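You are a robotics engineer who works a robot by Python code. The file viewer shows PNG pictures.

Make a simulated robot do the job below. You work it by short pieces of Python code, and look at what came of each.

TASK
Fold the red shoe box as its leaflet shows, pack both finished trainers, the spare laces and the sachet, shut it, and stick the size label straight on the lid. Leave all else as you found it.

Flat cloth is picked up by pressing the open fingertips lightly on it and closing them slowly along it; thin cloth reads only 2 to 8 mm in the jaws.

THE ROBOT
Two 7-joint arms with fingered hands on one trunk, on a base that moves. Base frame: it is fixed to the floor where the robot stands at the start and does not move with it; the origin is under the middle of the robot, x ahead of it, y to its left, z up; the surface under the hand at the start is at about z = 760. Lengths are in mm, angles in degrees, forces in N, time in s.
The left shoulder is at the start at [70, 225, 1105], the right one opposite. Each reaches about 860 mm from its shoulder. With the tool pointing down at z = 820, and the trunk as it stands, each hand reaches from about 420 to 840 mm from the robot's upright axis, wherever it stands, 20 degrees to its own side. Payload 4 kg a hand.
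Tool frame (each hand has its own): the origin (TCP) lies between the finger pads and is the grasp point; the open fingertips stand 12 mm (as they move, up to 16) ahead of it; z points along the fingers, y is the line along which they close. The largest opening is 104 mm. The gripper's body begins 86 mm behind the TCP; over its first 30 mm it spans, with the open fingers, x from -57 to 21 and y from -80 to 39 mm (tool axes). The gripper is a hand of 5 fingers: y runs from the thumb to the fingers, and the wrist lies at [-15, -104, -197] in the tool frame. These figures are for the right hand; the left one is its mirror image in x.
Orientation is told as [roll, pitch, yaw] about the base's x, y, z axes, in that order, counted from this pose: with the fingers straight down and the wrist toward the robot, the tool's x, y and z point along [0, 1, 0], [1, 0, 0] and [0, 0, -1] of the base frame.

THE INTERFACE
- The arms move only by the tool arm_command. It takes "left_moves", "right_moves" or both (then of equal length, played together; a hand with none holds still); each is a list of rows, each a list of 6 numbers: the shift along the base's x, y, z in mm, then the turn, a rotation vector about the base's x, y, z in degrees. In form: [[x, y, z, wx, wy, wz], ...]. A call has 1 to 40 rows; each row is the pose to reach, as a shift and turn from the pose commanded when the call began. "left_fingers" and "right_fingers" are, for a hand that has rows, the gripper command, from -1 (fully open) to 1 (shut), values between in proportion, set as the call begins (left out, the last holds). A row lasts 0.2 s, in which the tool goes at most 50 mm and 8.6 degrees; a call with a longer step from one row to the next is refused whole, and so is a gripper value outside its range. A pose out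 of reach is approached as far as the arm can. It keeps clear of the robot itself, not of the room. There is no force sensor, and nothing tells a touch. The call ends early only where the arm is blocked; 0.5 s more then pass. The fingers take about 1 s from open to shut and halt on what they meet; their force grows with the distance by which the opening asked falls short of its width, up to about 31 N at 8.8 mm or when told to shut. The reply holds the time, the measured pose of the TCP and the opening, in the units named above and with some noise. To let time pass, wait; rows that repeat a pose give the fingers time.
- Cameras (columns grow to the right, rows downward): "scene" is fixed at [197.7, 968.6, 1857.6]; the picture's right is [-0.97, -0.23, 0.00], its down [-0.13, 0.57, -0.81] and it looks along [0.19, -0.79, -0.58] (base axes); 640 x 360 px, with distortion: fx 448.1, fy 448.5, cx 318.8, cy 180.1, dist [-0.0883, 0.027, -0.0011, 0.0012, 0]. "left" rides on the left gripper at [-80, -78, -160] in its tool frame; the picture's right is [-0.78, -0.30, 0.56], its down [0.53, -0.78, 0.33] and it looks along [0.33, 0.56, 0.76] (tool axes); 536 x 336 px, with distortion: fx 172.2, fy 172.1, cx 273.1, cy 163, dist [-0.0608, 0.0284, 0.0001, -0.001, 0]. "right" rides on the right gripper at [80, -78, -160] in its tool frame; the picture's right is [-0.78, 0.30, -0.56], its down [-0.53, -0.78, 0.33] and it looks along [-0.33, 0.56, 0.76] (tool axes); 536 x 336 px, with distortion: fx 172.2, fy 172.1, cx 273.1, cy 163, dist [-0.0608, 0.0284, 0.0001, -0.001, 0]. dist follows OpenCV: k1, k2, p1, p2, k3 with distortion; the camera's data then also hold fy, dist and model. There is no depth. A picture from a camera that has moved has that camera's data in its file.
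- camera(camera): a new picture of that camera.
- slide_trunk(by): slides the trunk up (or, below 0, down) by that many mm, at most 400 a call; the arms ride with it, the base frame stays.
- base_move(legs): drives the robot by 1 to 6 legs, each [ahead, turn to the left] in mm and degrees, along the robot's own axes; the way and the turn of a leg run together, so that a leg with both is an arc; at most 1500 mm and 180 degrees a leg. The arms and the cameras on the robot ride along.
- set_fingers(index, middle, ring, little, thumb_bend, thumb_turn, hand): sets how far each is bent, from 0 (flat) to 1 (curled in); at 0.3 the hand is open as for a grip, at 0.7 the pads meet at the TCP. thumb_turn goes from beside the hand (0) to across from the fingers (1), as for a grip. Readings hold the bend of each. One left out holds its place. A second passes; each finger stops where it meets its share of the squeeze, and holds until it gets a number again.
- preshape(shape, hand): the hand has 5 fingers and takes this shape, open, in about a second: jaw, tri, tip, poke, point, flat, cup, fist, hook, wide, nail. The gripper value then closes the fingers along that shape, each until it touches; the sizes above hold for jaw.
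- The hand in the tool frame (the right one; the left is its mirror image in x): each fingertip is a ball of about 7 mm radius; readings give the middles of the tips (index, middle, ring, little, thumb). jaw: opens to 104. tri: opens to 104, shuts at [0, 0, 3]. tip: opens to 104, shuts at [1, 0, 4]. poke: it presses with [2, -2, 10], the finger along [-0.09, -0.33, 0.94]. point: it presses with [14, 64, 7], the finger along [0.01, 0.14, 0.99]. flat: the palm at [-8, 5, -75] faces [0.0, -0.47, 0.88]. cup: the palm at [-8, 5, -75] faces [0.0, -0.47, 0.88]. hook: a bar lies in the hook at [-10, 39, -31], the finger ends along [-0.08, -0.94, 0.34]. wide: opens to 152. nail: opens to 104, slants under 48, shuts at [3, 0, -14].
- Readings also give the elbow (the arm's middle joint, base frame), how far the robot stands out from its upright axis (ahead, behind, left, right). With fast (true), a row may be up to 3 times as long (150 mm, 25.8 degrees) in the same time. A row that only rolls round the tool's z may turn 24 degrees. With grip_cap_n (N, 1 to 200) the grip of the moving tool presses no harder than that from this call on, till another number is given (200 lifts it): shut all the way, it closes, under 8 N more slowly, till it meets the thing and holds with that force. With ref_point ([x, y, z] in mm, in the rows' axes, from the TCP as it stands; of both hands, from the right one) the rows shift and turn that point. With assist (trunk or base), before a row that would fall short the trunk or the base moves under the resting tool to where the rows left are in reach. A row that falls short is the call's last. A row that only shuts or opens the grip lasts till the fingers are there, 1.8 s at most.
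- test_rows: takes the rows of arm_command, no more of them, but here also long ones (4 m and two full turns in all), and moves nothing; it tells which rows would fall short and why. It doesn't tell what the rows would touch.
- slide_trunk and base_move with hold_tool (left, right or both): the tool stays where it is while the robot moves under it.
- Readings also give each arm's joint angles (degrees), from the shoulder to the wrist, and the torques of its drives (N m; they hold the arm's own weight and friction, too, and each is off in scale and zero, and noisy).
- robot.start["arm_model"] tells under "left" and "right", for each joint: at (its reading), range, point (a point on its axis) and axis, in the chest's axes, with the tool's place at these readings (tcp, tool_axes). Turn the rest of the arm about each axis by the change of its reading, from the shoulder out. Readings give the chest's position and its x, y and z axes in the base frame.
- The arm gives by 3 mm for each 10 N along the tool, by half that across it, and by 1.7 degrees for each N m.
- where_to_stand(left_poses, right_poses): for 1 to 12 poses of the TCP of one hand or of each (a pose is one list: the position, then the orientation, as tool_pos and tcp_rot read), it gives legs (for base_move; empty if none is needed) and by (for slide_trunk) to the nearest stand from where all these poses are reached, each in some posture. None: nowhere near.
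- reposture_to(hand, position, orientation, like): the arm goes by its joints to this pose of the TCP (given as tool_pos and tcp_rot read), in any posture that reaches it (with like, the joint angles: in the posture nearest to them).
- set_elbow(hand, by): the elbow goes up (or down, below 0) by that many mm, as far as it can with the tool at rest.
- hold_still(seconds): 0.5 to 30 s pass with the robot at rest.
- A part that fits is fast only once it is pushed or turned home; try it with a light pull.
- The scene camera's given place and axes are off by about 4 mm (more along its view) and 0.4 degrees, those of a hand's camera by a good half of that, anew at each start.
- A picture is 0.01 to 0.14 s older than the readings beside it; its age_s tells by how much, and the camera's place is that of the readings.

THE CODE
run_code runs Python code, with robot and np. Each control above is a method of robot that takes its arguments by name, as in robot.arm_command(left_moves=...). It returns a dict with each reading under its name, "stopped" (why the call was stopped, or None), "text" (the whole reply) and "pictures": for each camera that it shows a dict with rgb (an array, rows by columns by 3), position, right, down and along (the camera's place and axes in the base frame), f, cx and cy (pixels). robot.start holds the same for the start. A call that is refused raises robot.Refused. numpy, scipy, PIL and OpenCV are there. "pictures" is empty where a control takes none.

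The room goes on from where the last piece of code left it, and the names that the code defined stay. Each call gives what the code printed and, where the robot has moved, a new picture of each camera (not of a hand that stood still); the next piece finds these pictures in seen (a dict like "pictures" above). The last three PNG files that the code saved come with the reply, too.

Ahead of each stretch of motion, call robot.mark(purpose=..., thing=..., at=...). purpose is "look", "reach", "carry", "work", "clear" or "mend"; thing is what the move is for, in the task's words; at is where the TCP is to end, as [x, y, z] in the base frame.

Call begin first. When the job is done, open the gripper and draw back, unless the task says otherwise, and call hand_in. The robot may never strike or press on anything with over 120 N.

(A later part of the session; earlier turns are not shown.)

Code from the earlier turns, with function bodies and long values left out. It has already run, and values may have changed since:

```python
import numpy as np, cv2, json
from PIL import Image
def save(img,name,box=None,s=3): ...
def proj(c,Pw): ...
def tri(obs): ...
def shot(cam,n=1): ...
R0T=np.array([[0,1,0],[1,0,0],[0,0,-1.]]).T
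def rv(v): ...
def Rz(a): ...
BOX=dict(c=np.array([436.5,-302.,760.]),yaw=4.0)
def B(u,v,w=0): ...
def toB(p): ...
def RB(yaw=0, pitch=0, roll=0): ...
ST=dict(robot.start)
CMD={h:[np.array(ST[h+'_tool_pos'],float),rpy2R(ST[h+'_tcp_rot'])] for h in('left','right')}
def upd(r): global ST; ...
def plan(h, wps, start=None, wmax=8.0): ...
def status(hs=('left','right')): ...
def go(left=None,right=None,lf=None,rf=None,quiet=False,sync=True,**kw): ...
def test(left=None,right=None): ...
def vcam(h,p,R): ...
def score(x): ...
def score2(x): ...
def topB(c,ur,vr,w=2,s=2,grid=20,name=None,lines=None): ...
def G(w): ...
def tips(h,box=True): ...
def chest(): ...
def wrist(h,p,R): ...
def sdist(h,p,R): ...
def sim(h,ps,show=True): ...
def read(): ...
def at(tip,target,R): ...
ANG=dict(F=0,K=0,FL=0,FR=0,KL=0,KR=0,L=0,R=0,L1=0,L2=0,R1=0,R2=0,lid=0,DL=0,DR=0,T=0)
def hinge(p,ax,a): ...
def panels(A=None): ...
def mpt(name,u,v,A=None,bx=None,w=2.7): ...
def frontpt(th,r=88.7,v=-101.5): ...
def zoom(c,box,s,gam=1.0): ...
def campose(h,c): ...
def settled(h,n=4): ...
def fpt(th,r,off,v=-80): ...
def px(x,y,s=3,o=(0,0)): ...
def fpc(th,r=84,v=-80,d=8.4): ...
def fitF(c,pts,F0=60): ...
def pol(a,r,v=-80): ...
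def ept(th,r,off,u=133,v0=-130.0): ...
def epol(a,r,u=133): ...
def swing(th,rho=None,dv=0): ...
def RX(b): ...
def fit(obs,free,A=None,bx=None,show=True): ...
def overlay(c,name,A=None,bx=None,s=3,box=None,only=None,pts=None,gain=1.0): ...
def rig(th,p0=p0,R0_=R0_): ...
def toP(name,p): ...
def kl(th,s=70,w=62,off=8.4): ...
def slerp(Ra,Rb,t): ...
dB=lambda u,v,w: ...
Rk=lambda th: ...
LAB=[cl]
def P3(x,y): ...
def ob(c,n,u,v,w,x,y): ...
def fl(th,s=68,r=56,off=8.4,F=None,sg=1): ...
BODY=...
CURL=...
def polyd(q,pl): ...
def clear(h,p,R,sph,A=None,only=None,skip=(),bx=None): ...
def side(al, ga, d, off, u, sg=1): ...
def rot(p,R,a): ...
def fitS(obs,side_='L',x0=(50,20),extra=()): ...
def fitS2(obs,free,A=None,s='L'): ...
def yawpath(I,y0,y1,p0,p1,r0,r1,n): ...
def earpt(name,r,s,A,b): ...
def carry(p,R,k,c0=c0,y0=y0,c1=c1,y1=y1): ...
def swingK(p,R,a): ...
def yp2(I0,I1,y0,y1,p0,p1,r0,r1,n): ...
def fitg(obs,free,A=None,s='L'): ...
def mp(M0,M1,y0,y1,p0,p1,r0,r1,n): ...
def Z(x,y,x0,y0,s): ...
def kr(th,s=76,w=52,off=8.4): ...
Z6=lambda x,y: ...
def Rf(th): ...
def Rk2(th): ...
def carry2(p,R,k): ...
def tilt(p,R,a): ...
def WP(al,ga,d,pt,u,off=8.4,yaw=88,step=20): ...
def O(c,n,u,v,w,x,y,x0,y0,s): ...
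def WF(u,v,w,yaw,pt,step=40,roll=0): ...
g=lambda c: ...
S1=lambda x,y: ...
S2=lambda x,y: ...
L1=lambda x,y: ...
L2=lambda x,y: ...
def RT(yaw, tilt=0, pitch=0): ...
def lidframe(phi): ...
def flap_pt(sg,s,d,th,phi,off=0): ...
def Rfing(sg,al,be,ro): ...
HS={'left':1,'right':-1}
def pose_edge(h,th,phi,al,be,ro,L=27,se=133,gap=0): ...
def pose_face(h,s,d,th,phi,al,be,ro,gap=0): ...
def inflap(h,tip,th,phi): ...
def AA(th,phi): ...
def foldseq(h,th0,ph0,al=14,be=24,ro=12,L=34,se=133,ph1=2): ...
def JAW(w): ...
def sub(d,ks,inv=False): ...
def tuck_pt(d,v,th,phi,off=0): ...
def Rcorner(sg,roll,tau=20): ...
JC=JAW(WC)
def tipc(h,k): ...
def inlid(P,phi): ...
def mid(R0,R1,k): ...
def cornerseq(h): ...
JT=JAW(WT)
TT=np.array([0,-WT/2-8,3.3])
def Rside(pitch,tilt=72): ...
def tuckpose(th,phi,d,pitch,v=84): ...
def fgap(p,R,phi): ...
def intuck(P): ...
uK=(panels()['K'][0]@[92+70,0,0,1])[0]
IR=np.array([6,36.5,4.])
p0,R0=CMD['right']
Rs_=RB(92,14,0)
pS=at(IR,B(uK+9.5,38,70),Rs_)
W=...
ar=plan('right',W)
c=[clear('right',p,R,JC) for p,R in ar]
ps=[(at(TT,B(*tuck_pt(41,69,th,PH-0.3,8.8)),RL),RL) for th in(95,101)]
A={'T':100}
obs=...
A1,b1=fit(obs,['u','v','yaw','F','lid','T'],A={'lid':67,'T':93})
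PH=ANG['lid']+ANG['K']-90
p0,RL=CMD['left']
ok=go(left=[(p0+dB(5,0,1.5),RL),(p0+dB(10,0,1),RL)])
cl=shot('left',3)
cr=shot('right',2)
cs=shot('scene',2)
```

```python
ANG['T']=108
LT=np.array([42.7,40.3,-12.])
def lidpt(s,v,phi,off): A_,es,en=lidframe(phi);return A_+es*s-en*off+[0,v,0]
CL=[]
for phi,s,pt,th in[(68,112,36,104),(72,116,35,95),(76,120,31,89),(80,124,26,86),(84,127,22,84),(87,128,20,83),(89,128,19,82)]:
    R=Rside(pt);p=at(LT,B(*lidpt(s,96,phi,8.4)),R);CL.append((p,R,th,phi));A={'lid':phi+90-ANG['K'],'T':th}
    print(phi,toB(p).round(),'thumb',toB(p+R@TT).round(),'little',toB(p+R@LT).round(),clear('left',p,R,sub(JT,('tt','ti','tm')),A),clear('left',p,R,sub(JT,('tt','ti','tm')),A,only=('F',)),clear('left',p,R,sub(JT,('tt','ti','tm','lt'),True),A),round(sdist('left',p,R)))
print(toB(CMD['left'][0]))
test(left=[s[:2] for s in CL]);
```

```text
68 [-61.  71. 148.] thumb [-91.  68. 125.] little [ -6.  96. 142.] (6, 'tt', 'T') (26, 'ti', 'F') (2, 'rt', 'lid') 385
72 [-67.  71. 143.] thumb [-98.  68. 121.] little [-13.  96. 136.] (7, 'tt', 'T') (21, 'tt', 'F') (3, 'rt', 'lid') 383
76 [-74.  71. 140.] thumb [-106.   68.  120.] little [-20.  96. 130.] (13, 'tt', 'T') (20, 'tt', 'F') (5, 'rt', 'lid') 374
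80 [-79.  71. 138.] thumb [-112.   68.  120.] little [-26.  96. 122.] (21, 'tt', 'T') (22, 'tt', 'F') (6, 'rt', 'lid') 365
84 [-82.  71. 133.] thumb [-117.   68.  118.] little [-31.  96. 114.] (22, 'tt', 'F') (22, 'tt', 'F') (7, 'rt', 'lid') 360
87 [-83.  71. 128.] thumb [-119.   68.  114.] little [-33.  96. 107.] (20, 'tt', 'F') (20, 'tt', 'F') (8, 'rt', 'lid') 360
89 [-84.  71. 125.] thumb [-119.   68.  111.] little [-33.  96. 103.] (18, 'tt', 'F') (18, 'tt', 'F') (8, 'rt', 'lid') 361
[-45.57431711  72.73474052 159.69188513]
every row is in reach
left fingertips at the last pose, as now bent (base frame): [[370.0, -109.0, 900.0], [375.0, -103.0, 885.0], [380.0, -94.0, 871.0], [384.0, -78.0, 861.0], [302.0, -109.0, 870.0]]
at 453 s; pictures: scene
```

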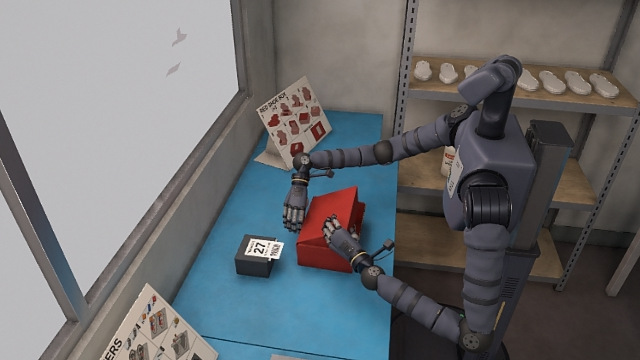

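```python
CL=[]
for phi,s,pt,th in[(69,104,36,104),(73,109,35,97),(77,113,31,89),(81,116,26,86),(85,118,22,84),(88,118,20,83),(89.5,118,19,82)]:
    R=Rside(pt);p=at(LT,B(*lidpt(s,96,phi,8.4)),R);CL.append((p,R,th,phi));A={'lid':phi+90-ANG['K'],'T':th}
    print(phi,'thumb',toB(p+R@TT).round(),clear('left',p,R,sub(JT,('tt','ti','tm')),A),clear('left',p,R,sub(JT,('tt','ti','tm')),A,only=('F',)))
robot.mark(purpose='work',thing='lid',at=CL[-1][0].round().tolist())
ok=go(left=[s[:2] for s in CL])
cl=shot('left',3);cr=shot('right',3);cs=shot('scene',3)
for h in HS: print(tips(h).tolist())
A={'lid':89+90-ANG['K'],'T':84}
save(g(cl)['rgb'],'l.png');save(g(cr)['rgb'],'r.png');overlay(cs,'s.png',A,s=5,box=(220,110,420,300))
```

```text
69 thumb [-84.  68. 120.] (-1, 'tt', 'T') (23, 'ti', 'F')
73 thumb [-92.  68. 117.] (2, 'tt', 'T') (18, 'ti', 'F')
77 thumb [-99.  68. 116.] (7, 'tt', 'T') (17, 'tt', 'F')
81 thumb [-105.   68.  117.] (13, 'tt', 'T') (17, 'tt', 'F')
85 thumb [-108.   68.  115.] (16, 'tt', 'F') (16, 'tt', 'F')
88 thumb [-109.   68.  112.] (13, 'tt', 'F') (13, 'tt', 'F')
89.5 thumb [-109.   68.  110.] (12, 'tt', 'F') (12, 'tt', 'F')
left box [-73.3  72.3 122.9] pos [ 345.6 -103.6  882.9] rpy [-72.0, -19.2, 2.5] err [ 0.3  0.9 -0.7] 0.3 w 59.8 q [-5, 40, -34, 117, 119, -9, -26] elb [-30, 266, 923]
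[[-39.6, 66.9, 138.8], [-34.3, 71.5, 124.2], [-28.7, 80.8, 110.3], [-26.3, 96.7, 101.2], [-108.2, 69.8, 109.5]]
[[102.4, 39.3, 70.9], [120.1, 39.8, 71.0], [137.0, 40.3, 74.9], [151.9, 39.9, 86.7], [111.8, -34.4, 53.1]]
at 455 s; pictures: scene, left, l.png, r.png, s.png
```

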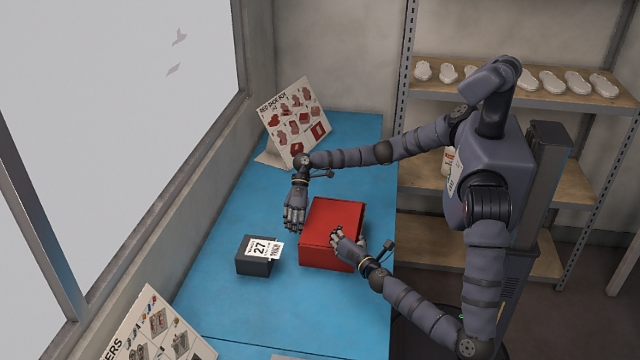

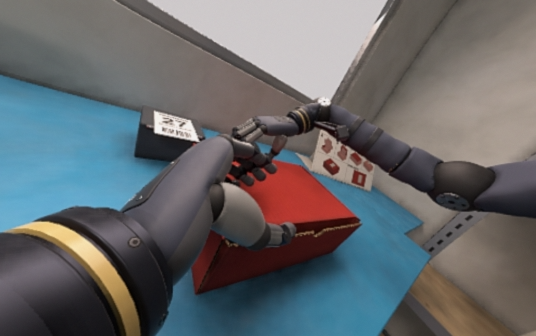

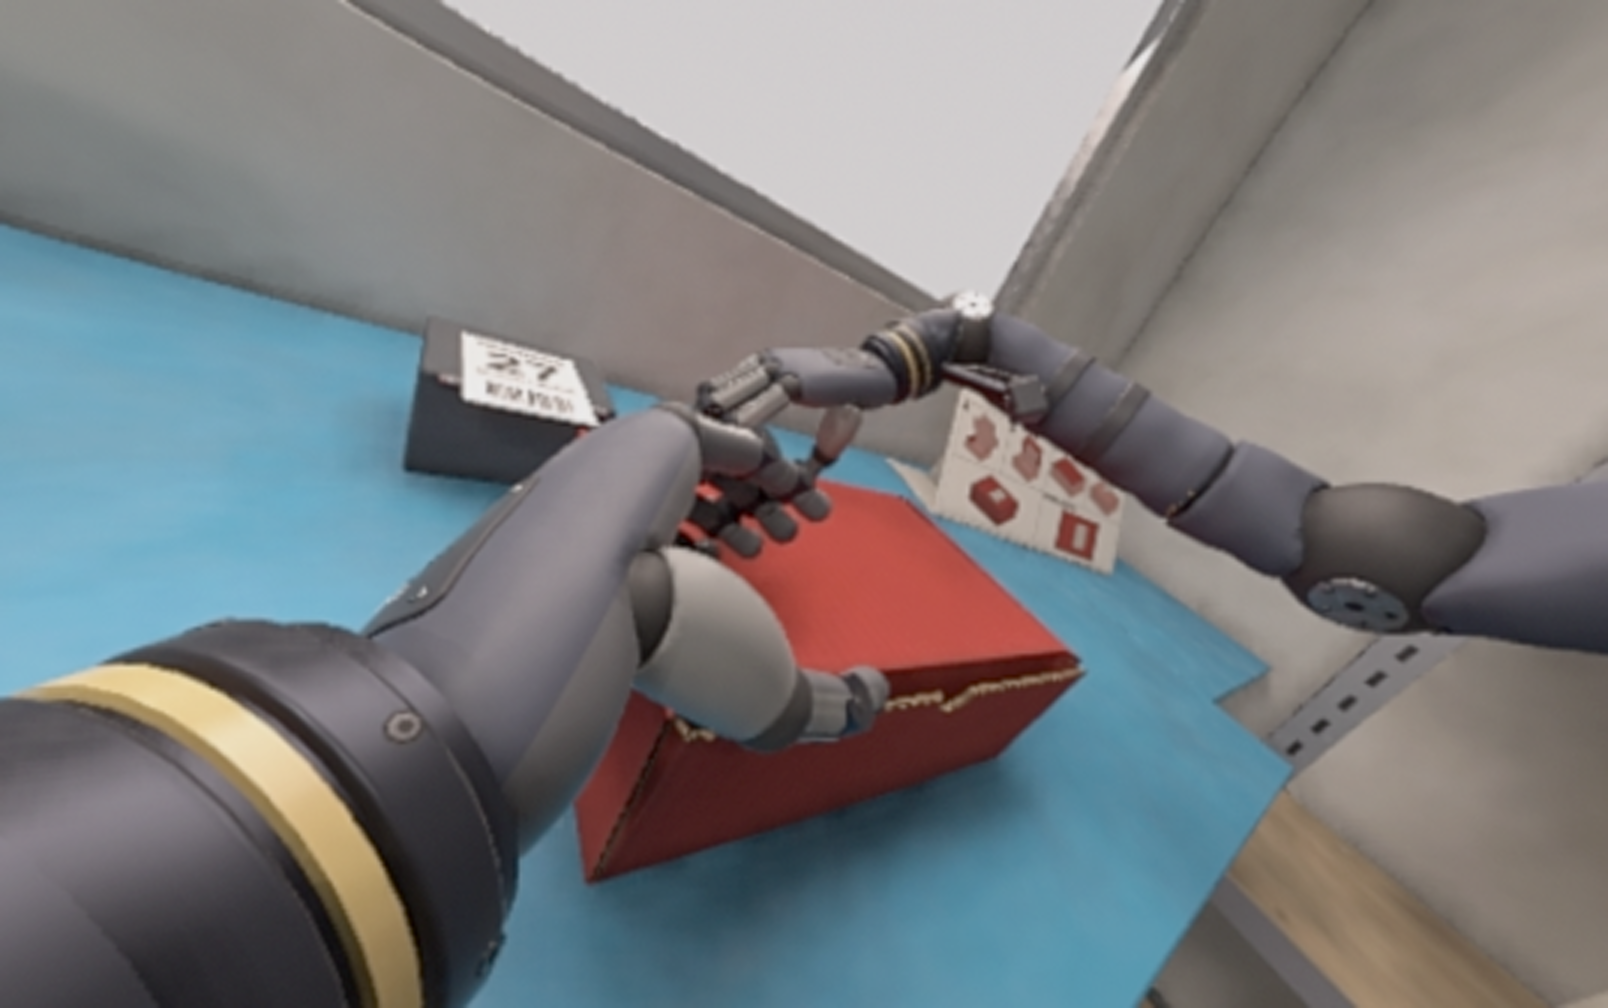

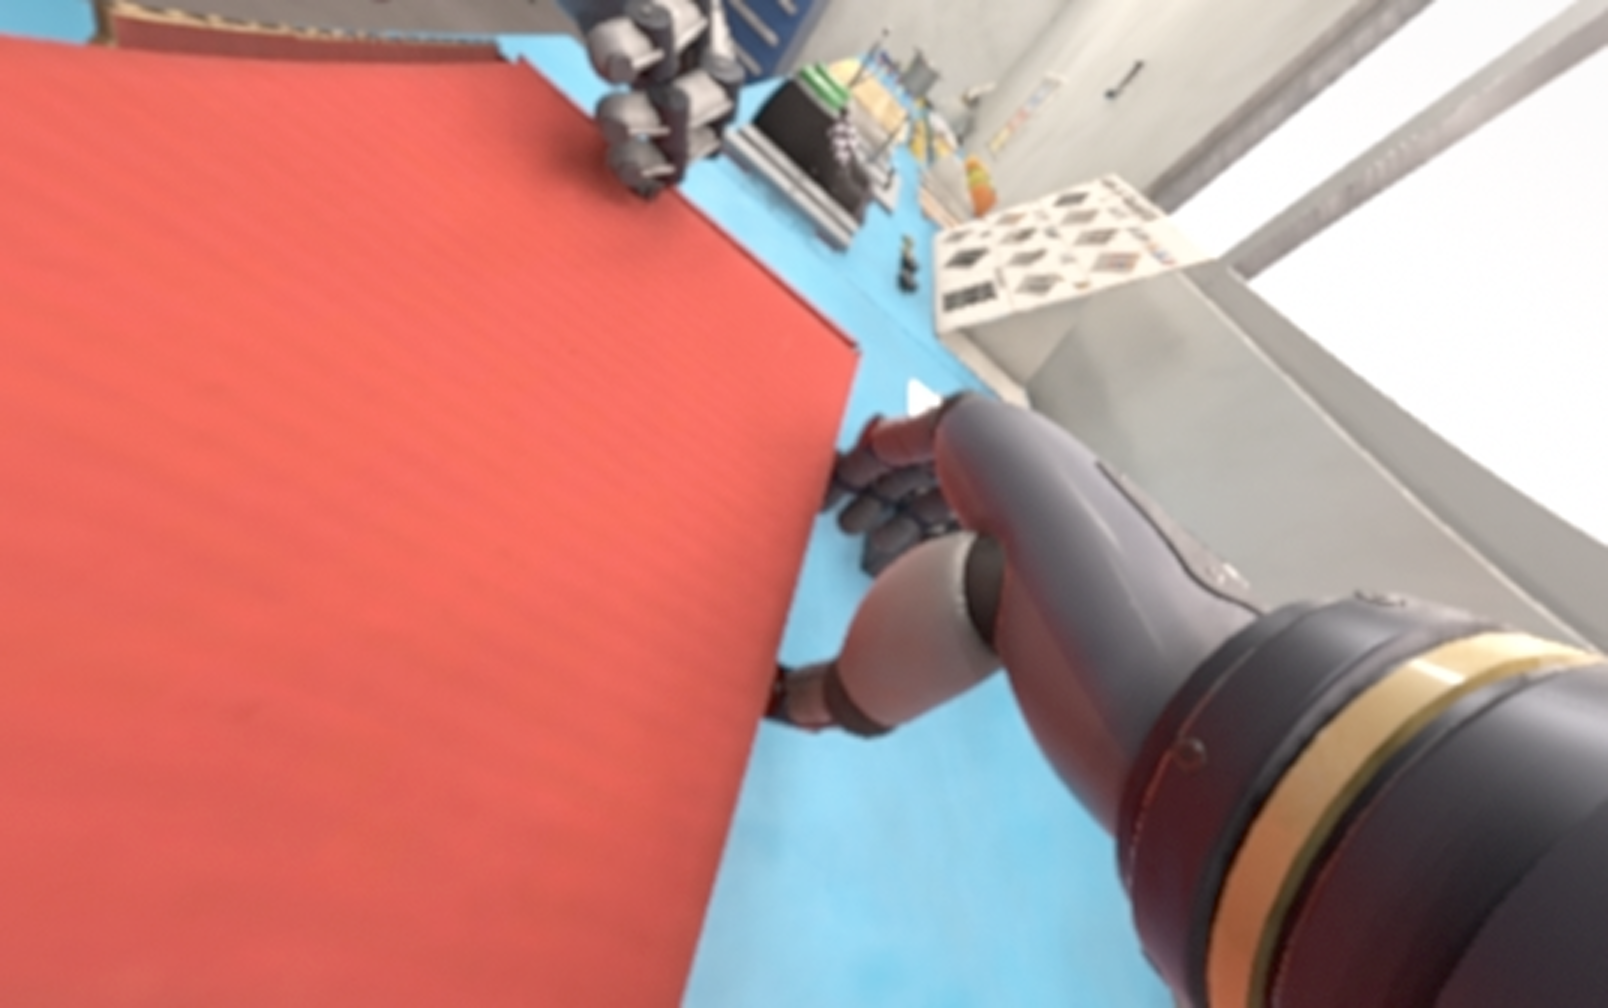

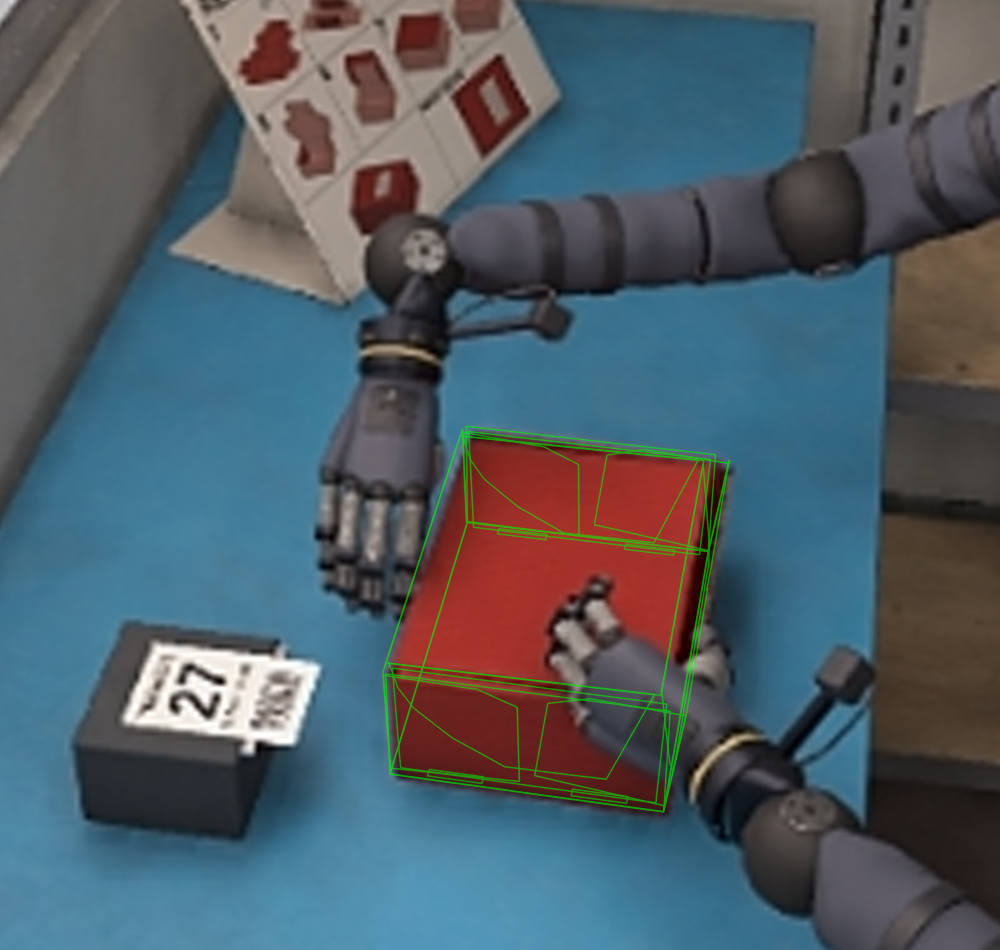

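```python
p0,RL=CMD['left'];print(ST['left_joint torques'] if 'left_joint torques' in ST else [k for k in ST if 'left' in k])
robot.mark(purpose='work',thing='lid',at=(p0+[0,0,-5]).round().tolist())
ok=go(left=[(p0+[0,0,-2.5],RL),(p0+[0,0,-5],RL)])
print(tips('left').tolist())
cl2=shot('left',3);cr2=shot('right',3)
a=zoom(cl,(280,190,380,260),7,0.6);b=zoom(cl2,(280,190,380,260),7,0.6)
Image.fromarray(np.hstack([a,b])).save('l.png')
a=zoom(cr,(150,0,300,130),5,0.8);b=zoom(cr2,(150,0,300,130),5,0.8)
Image.fromarray(np.hstack([a,b])).save('r.png')
```

```text
[4.56, 4.48, 2.82, 5.24, 0.16, -0.09, 0.0]
left box [-72.5  71.3 118.4] pos [ 346.5 -104.6  878.4] rpy [-71.8, -19.3, 2.5] err [ 1.1 -0.1 -0.2] 0.4 w 59.8 q [-5, 39, -33, 116, 119, -10, -27] elb [-30, 257, 918]
[[-38.8, 65.9, 134.4], [-33.4, 70.5, 119.8], [-27.8, 79.9, 105.9], [-23.1, 95.5, 97.3], [-107.3, 68.8, 105.0]]
at 456 s; pictures: scene, left, l.png, r.png
```

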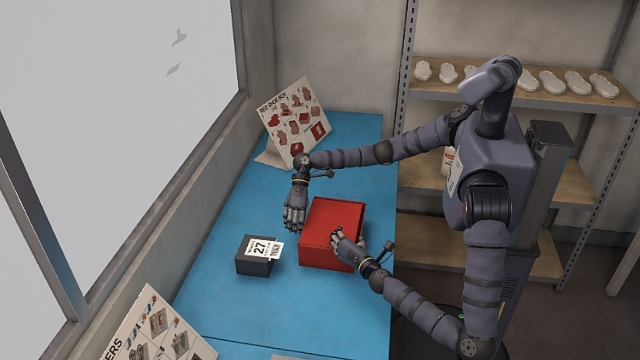

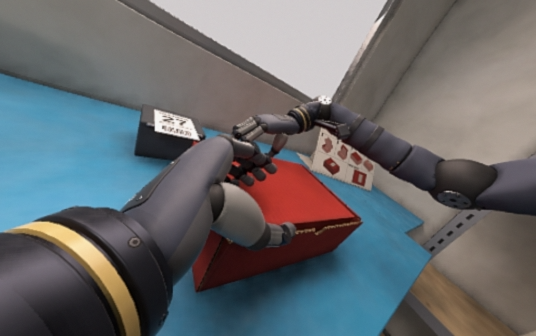

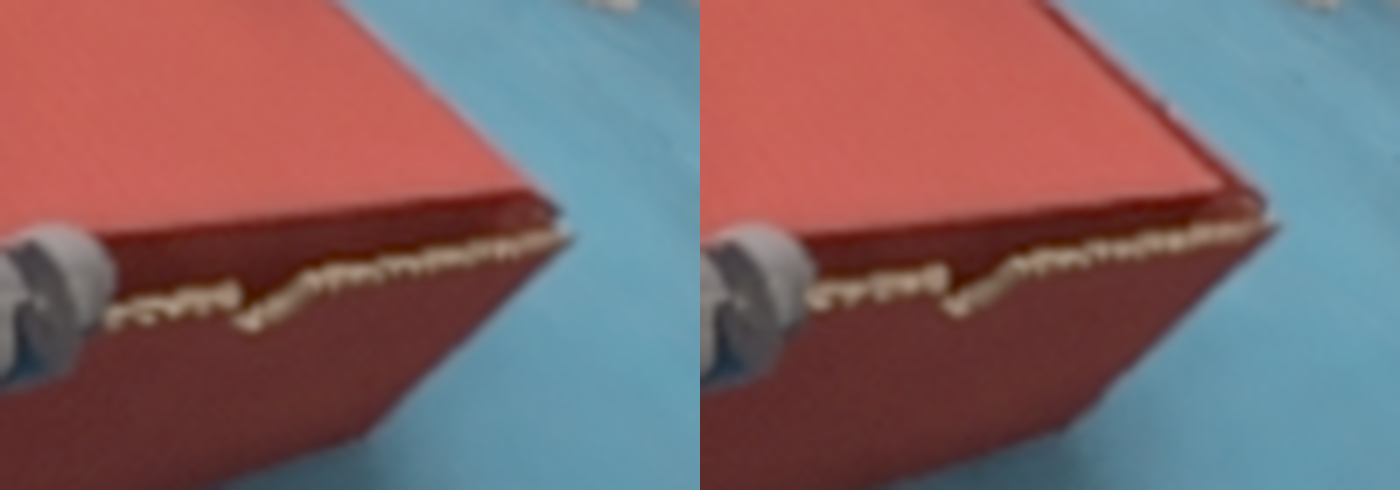

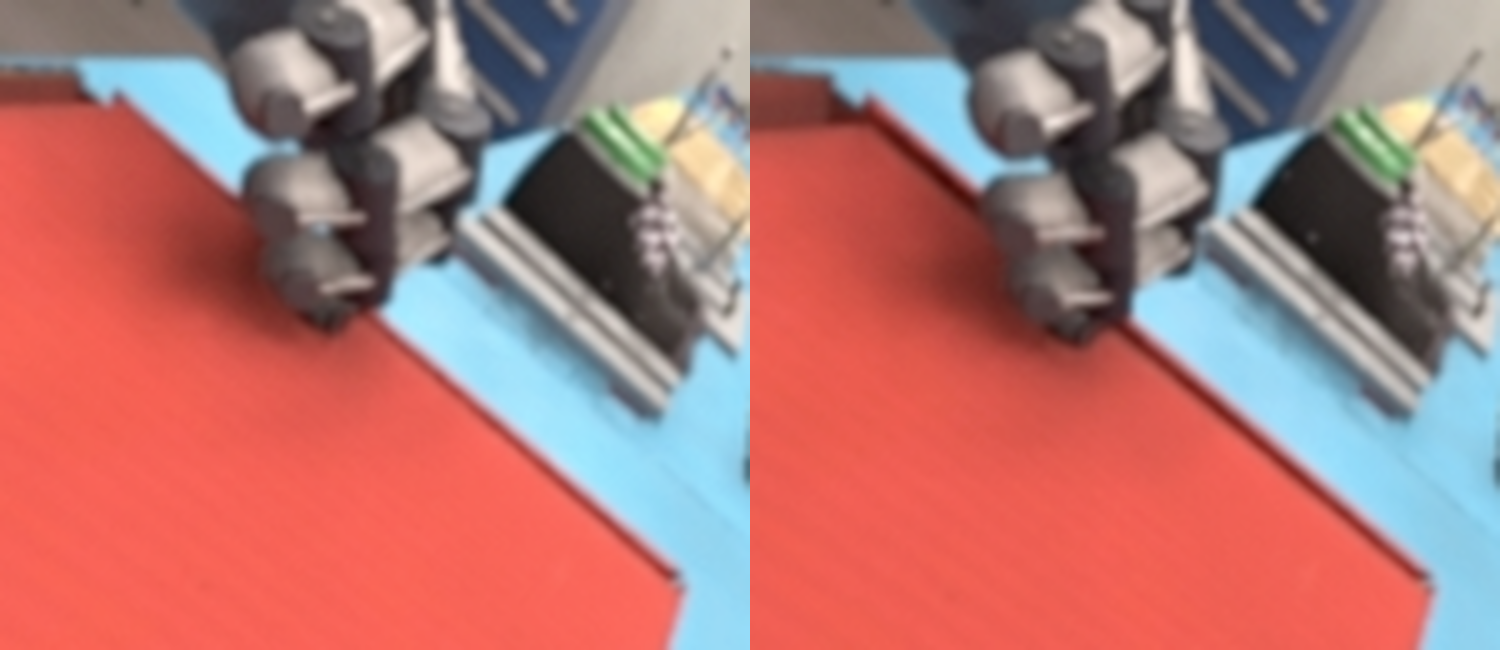

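```python
print(len(LAB),[c['position'].round() for c in LAB])
LAB.append(cl2)
cs=shot('scene',6)
def labzoom(c,s=12,r=42):
    uv=proj(c,np.array([595,0,845.]));x0,y0=int(uv[0]-r),int(uv[1]-r);x0=max(x0,0);y0=max(y0,0)
    im=zoom(c,(x0,y0,x0+2*r,y0+2*r),s,0.9);return im,(x0,y0,s)
ims=[];ZI=[]
for c in (LAB[-1],LAB[-2],LAB[-3],cs):
    r=60 if c is LAB[-3] or c is LAB[-2] else 30
    im,z=labzoom(c,s=720//(2*r),r=r);print(z,im.shape);ZI.append((c,z));o=np.zeros((720,720,3),np.uint8);o[:im.shape[0],:im.shape[1]]=im;ims.append(o)
Image.fromarray(np.vstack([np.hstack(ims[:2]),np.hstack(ims[2:])])).save('l.png')
```

```text
6 [array([ 354.,  -46., 1003.]), array([333.,  42., 992.]), array([398., 230., 970.]), array([478., 236., 970.]), array([487.,  44., 952.]), array([383., 129., 950.])]
(139, 89, 12) (720, 720, 3)
(297, 107, 6) (720, 720, 3)
(258, 27, 6) (720, 720, 3)
(237, 219, 12) (720, 720, 3)
at 456 s; pictures: l.png
```

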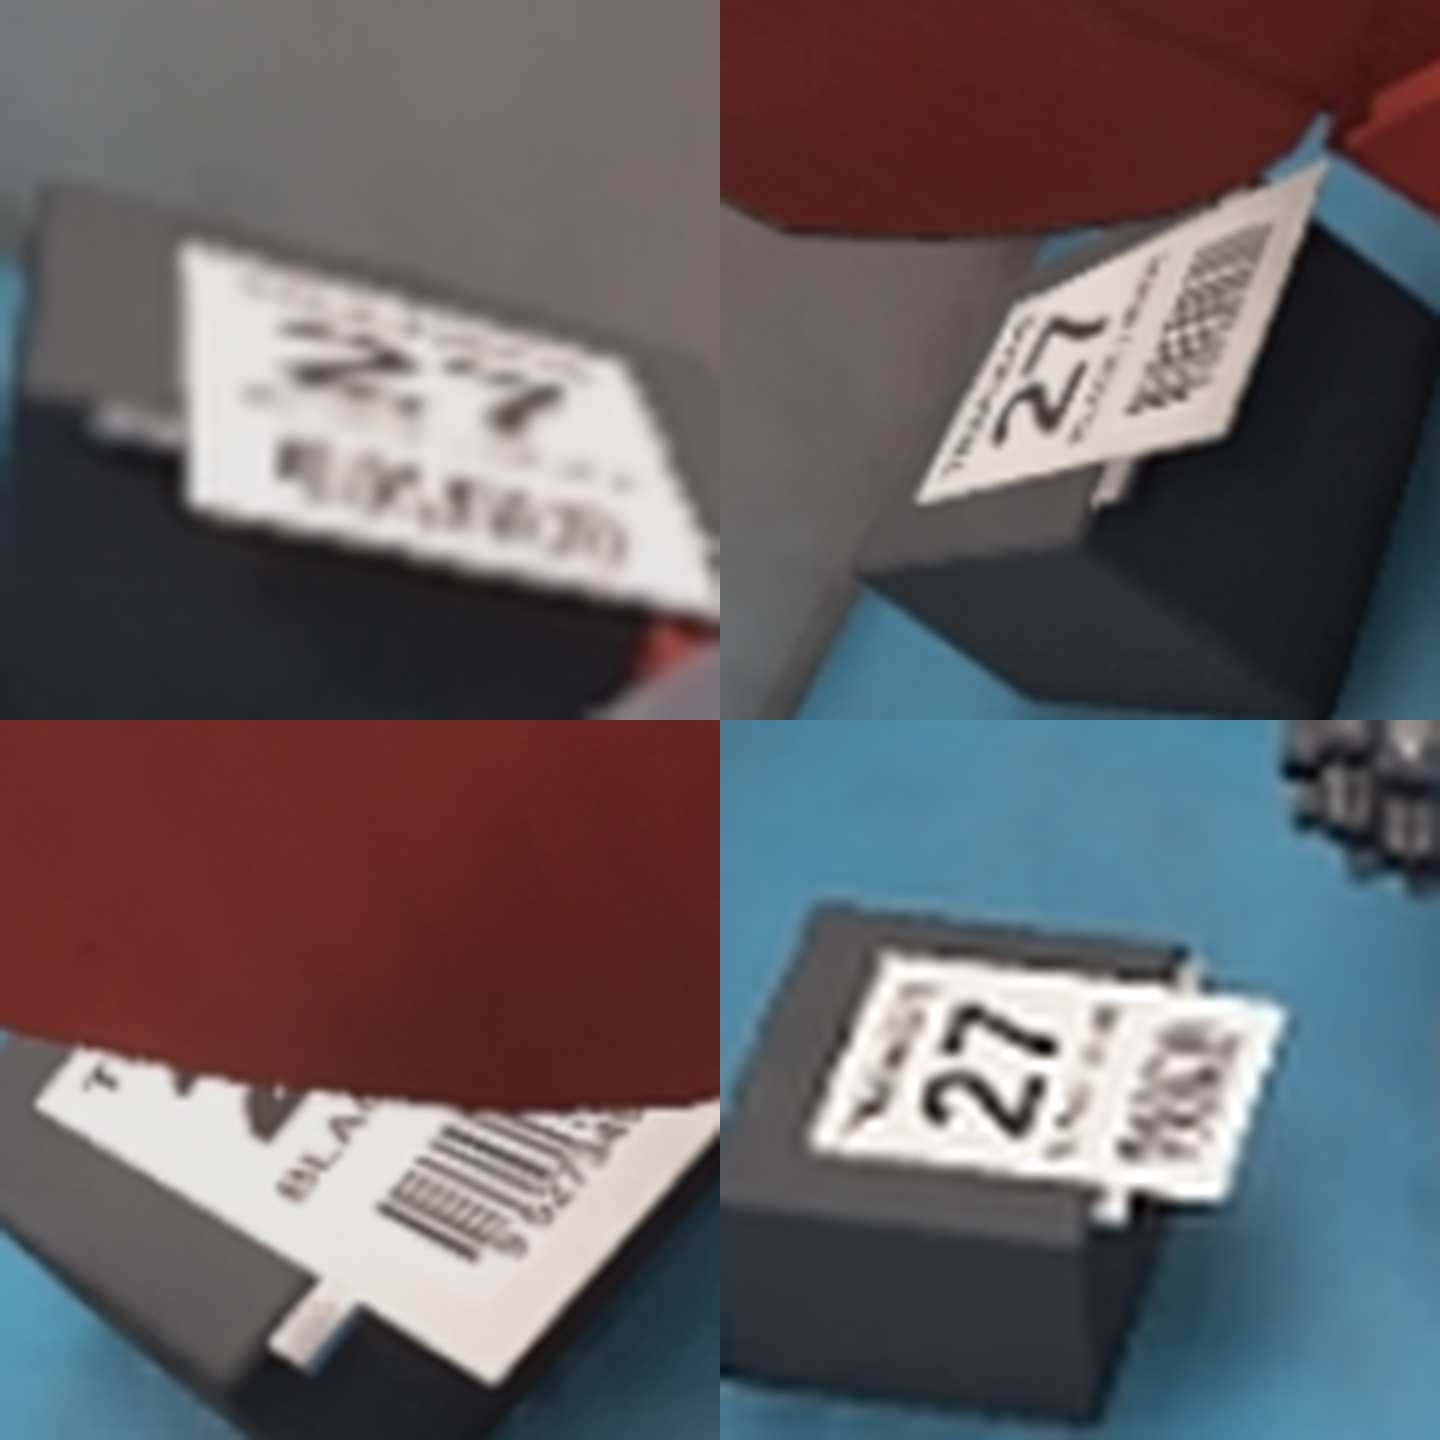

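```python
def zp(i,x,y):
    c,(x0,y0,s)=ZI[i];return (c,)+Z(x-720*(i%2),y-720*(i//2),x0,y0,s)
PTS={'nearL':[zp(0,186,507),zp(1,1227,436),zp(2,496,1388),zp(3,1222,1202)],
'nearR':[zp(0,730,618),zp(1,1330,158),zp(3,1288,1006)],
'farL':[zp(0,180,238),zp(1,915,504),zp(2,34,1106),zp(3,808,1148)],
'farR':[zp(0,616,357),zp(1,1017,302),zp(3,886,952)],
'barLfront':[zp(1,1118,503),zp(2,308,1372),zp(3,1126,1222)],
'topLfront':[zp(0,26,400),zp(1,1086,540),zp(2,228,1390),zp(3,1084,1246)]}
LP={}
for k,v in PTS.items():
    p,r=tri(v);p2,r2=tri(v[:-1]);LP[k]=p2;print(k,p.round(1),r,'| hand only',p2.round(1),r2)
for a,b in(('nearL','nearR'),('farL','farR'),('nearL','farL'),('nearR','farR')):
    d=LP[b]-LP[a];print(a,b,np.linalg.norm(d).round(1),np.degrees(np.arctan2(d[1],d[0])).round(1))
```

```text
nearL [553.5  19.9 833.1] [0.4, 0.9, 0.4, 1.0] | hand only [553.7  19.7 833.3] [0.4, 0.6, 0.5]
nearR [558.  -55.6 834.2] [0.9, 1.5, 1.6] | hand only [559.7 -57.  834. ] [0.7, 0.7]
farL [665.6  29.8 836.2] [0.1, 0.6, 0.4, 1.0] | hand only [665.2  29.6 836.6] [0.3, 0.2, 0.3]
farR [670.4 -46.1 837.2] [1.1, 2.1, 1.1] | hand only [663.9 -44.3 839.5] [0.8, 0.8]
barLfront [575.4  34.2 834.3] [0.4, 0.4, 0.8] | hand only [575.7  34.  834.4] [0.0, 0.0]
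topLfront [584.7  42.3 831.3] [0.9, 1.2, 1.6, 1.0] | hand only [585.5  42.1 831.2] [0.9, 1.2, 1.5]
nearL nearR 76.9 -85.5
farL farR 73.9 -91.0
nearL farL 112.1 5.0
nearR farR 105.2 6.9
at 456 s; pictures: none, as the robot has not moved
```

```python
ANG.update(lid=91+90-ANG['K'],T=84,DL=90,DR=90)
LYAW=5.0;LN=np.array([556.6,-18.1,833.7]);la=Rz(LYAW)[:,0];lb=Rz(LYAW)[:,1]
def Rlab(yaw,beta,psi): return Rz(yaw)@rv([0,beta,0])@Rz(-psi)@rv([0,-90,0])@R0T
RP=Rlab(LYAW,36,38);print(RP.round(2))
PC=np.array([-0.5,0,3.8])  # middle between the shut tips, left hand
PP=at(PC,LN+la*13,RP)
def TIPM(w):
    d={n:v for n,v in JAW(w).items() if n in BODY or n in('tt','ti','id','ip')};d['it']=(0.7,w/2+7,3.6,7);d['id']=(3,)+d['id'][1:];d.update({k:CURL[k] for k in('p2','p3','p4','d2','d3','d4','t2')});return d
def sdbox(P,lo,hi): q=np.maximum(lo-P,P-hi);return np.linalg.norm(np.maximum(q,0))+min(q.max(),0)
def cl_disp(h,p,R,sph):
    o=[]
    for k,(x,y,z,r) in sph.items():
        P=p+R@np.array([x if h=='right' else -x,y,z]);q=(P-LN)@Rz(LYAW)
        o.append((round(min(sdbox(q,np.array([32,-58,-74]),np.array([145,58,1])),sdbox(q,np.array([22,-52,-5]),np.array([33,52,0.5])))-r),k,'disp'));o.append((round(P[2]-760-r),k,'table'))
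    return min(o)
for w in(0,30): print(w,clear('left',PP,RP,TIPM(w)),cl_disp('left',PP,RP,TIPM(w)),cl_disp('left',PP,RP,{'wr':BODY['wr']}))
hd=RP[:,2]*[1,1,0];hd/=np.linalg.norm(hd);PS0=PP-hd*50+[0,0,8]
print('standoff',PS0.round(),[(clear('left',PS0,RP,m),cl_disp('left',PS0,RP,m)) for m in(JAW(60),TIPM(104),TIPM(30))])
p0,R0=CMD['left']
W=[(p0+[0,0,24],R0,14),(B(-30,150,160),mid(R0,RP,.45),42),(PS0+[-22,14,38],mid(R0,RP,.9),40),(PS0,RP,25)]
al=plan('left',W)
print(len(al),[clear('left',p,R,JC)[0] for p,R in al],[cl_disp('left',p,R,JC)[0] for p,R in al],[round(sdist('left',p,R)) for p,R in al])
pr,Rr=CMD['right'];RW=RB(80,22,0);PW=B(62,-128,150)
ar=plan('right',[(pr+dB(7,0,8),Rr,12),(pr+dB(6,-12,68),Rr,32),(PW,RW,35)])
print(len(ar),[clear('right',p,R,JC)[0] for p,R in ar])
test(left=al+[(PP,RP)],right=ar);sim('left',al+[(PP,RP)]);
```

```text
[[ 0.43  0.59  0.69]
 [ 0.83  0.05 -0.56]
 [-0.36  0.81 -0.46]]
0 (25, 'cam', 'L') (0, 'it', 'disp') (32, 'wr', 'table')
30 (25, 'cam', 'L') (10, 'it', 'disp') (32, 'wr', 'table')
standoff [528.  17. 843.] [((41, 'tt', 'L'), (23, 'rt', 'disp')), ((40, 'tt', 'L'), (27, 'tt', 'table')), ((42, 'tt', 'L'), (34, 'it', 'disp'))]
11 [10, 22, 31, 33, 37, 32, 34, 43, 55, 48, 41] [96, 108, 117, 125, 130, 119, 107, 84, 65, 44, 23] [364, 355, 351, 349, 349, 373, 398, 425, 452, 470, 489]
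7 [7, 14, 30, 25, 27, 29, 41]
every row is in reach
left fingertips at the last pose, as now bent (base frame): [[589.0, -20.0, 865.0], [597.0, -5.0, 859.0], [602.0, 11.0, 855.0], [600.0, 29.0, 856.0], [548.0, -18.0, 803.0]]
right fingertips at the last pose, as now bent (base frame): [[487.0, -262.0, 920.0], [504.0, -264.0, 920.0], [520.0, -266.0, 924.0], [535.0, -271.0, 936.0], [484.0, -333.0, 892.0]]
(364, 0, [-3, 42, -36, 118, 119, -7, -24], [-20, 274, 928])
(355, 0, [0, 45, -39, 120, 119, -3, -21], [-9, 287, 940])
(351, 0, [-2, 47, -35, 121, 117, -2, -24], [-17, 294, 947])
(349, 0, [-4, 48, -29, 121, 115, -2, -27], [-27, 297, 950])
(349, 0, [-7, 47, -23, 121, 112, -3, -30], [-38, 295, 949])
(373, 0, [-6, 41, -20, 116, 110, -6, -34], [-31, 272, 927])
(398, 0, [-4, 34, -16, 110, 108, -11, -41], [-22, 242, 905])
(425, 0, [-1, 27, -12, 104, 108, -16, -50], [-8, 210, 886])
(452, 0, [2, 21, -7, 98, 110, -21, -61], [11, 178, 873])
(470, 0, [3, 15, -5, 93, 111, -24, -70], [19, 148, 863])
(489, 0, [4, 10, -2, 88, 112, -27, -79], [28, 119, 858])
(519, 0, [10, 5, -4, 79, 112, -27, -84], [67, 93, 861])
(519, 0, [10, 5, -4, 79, 112, -27, -84], [67, 93, 861])
at 456 s; pictures: scene
```

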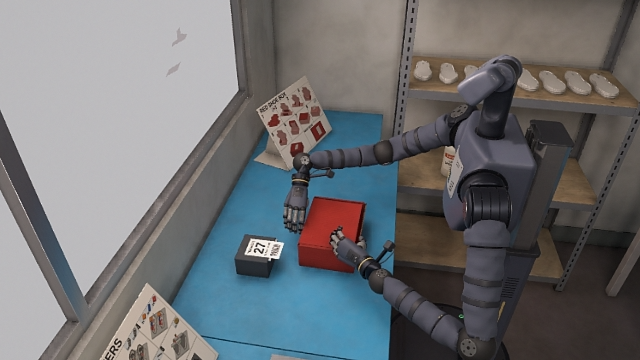

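```python
robot.mark(purpose='reach',thing='size label',at=PP.round().tolist())
ok=go(left=al,right=ar);assert ok
upd(robot.preshape(shape='tip',hand='left'));print(ST['left_fingertips'])
cl=shot('left',4);cr=shot('right',4);cs=shot('scene',4)
LC=[LN+la*a+lb*b+[0,0,a*0.027] for a,b in((0,38),(0,-38),(112.3,-38),(112.3,38))]
overlay(g(cl),'l.png',pts=LC+[LN+la*13]);overlay(g(cr),'r.png',pts=LC);overlay(cs,'s.png',s=5,box=(220,150,420,320),pts=LC)
```

```text
left box [113.5 182.4  82.3] pos [527.1  15.  842.3] rpy [-38.3, -53.8, 5.3] err [-1.3 -2.  -1. ] 0.3 w 59.8 q [3, 10, -3, 88, 112, -27, -79] elb [29, 115, 857]
right box [  58.2 -129.1  149.3] pos [ 486.3 -298.7  909.3] rpy [0.2, -22.1, 82.7] err [-3.8 -1.1 -0.7] 0.2 w 60.9 q [36, 42, -30, 90, 101, -70, -59] elb [201, -591, 986]
[[0.2, 56.7, 3.1], [8.5, -4.2, -45.2], [24.2, -7.7, -53.0], [37.5, -9.8, -56.9], [0.3, -58.8, 2.8]]
at 463 s; pictures: scene, right, left, l.png, r.png, s.png
```

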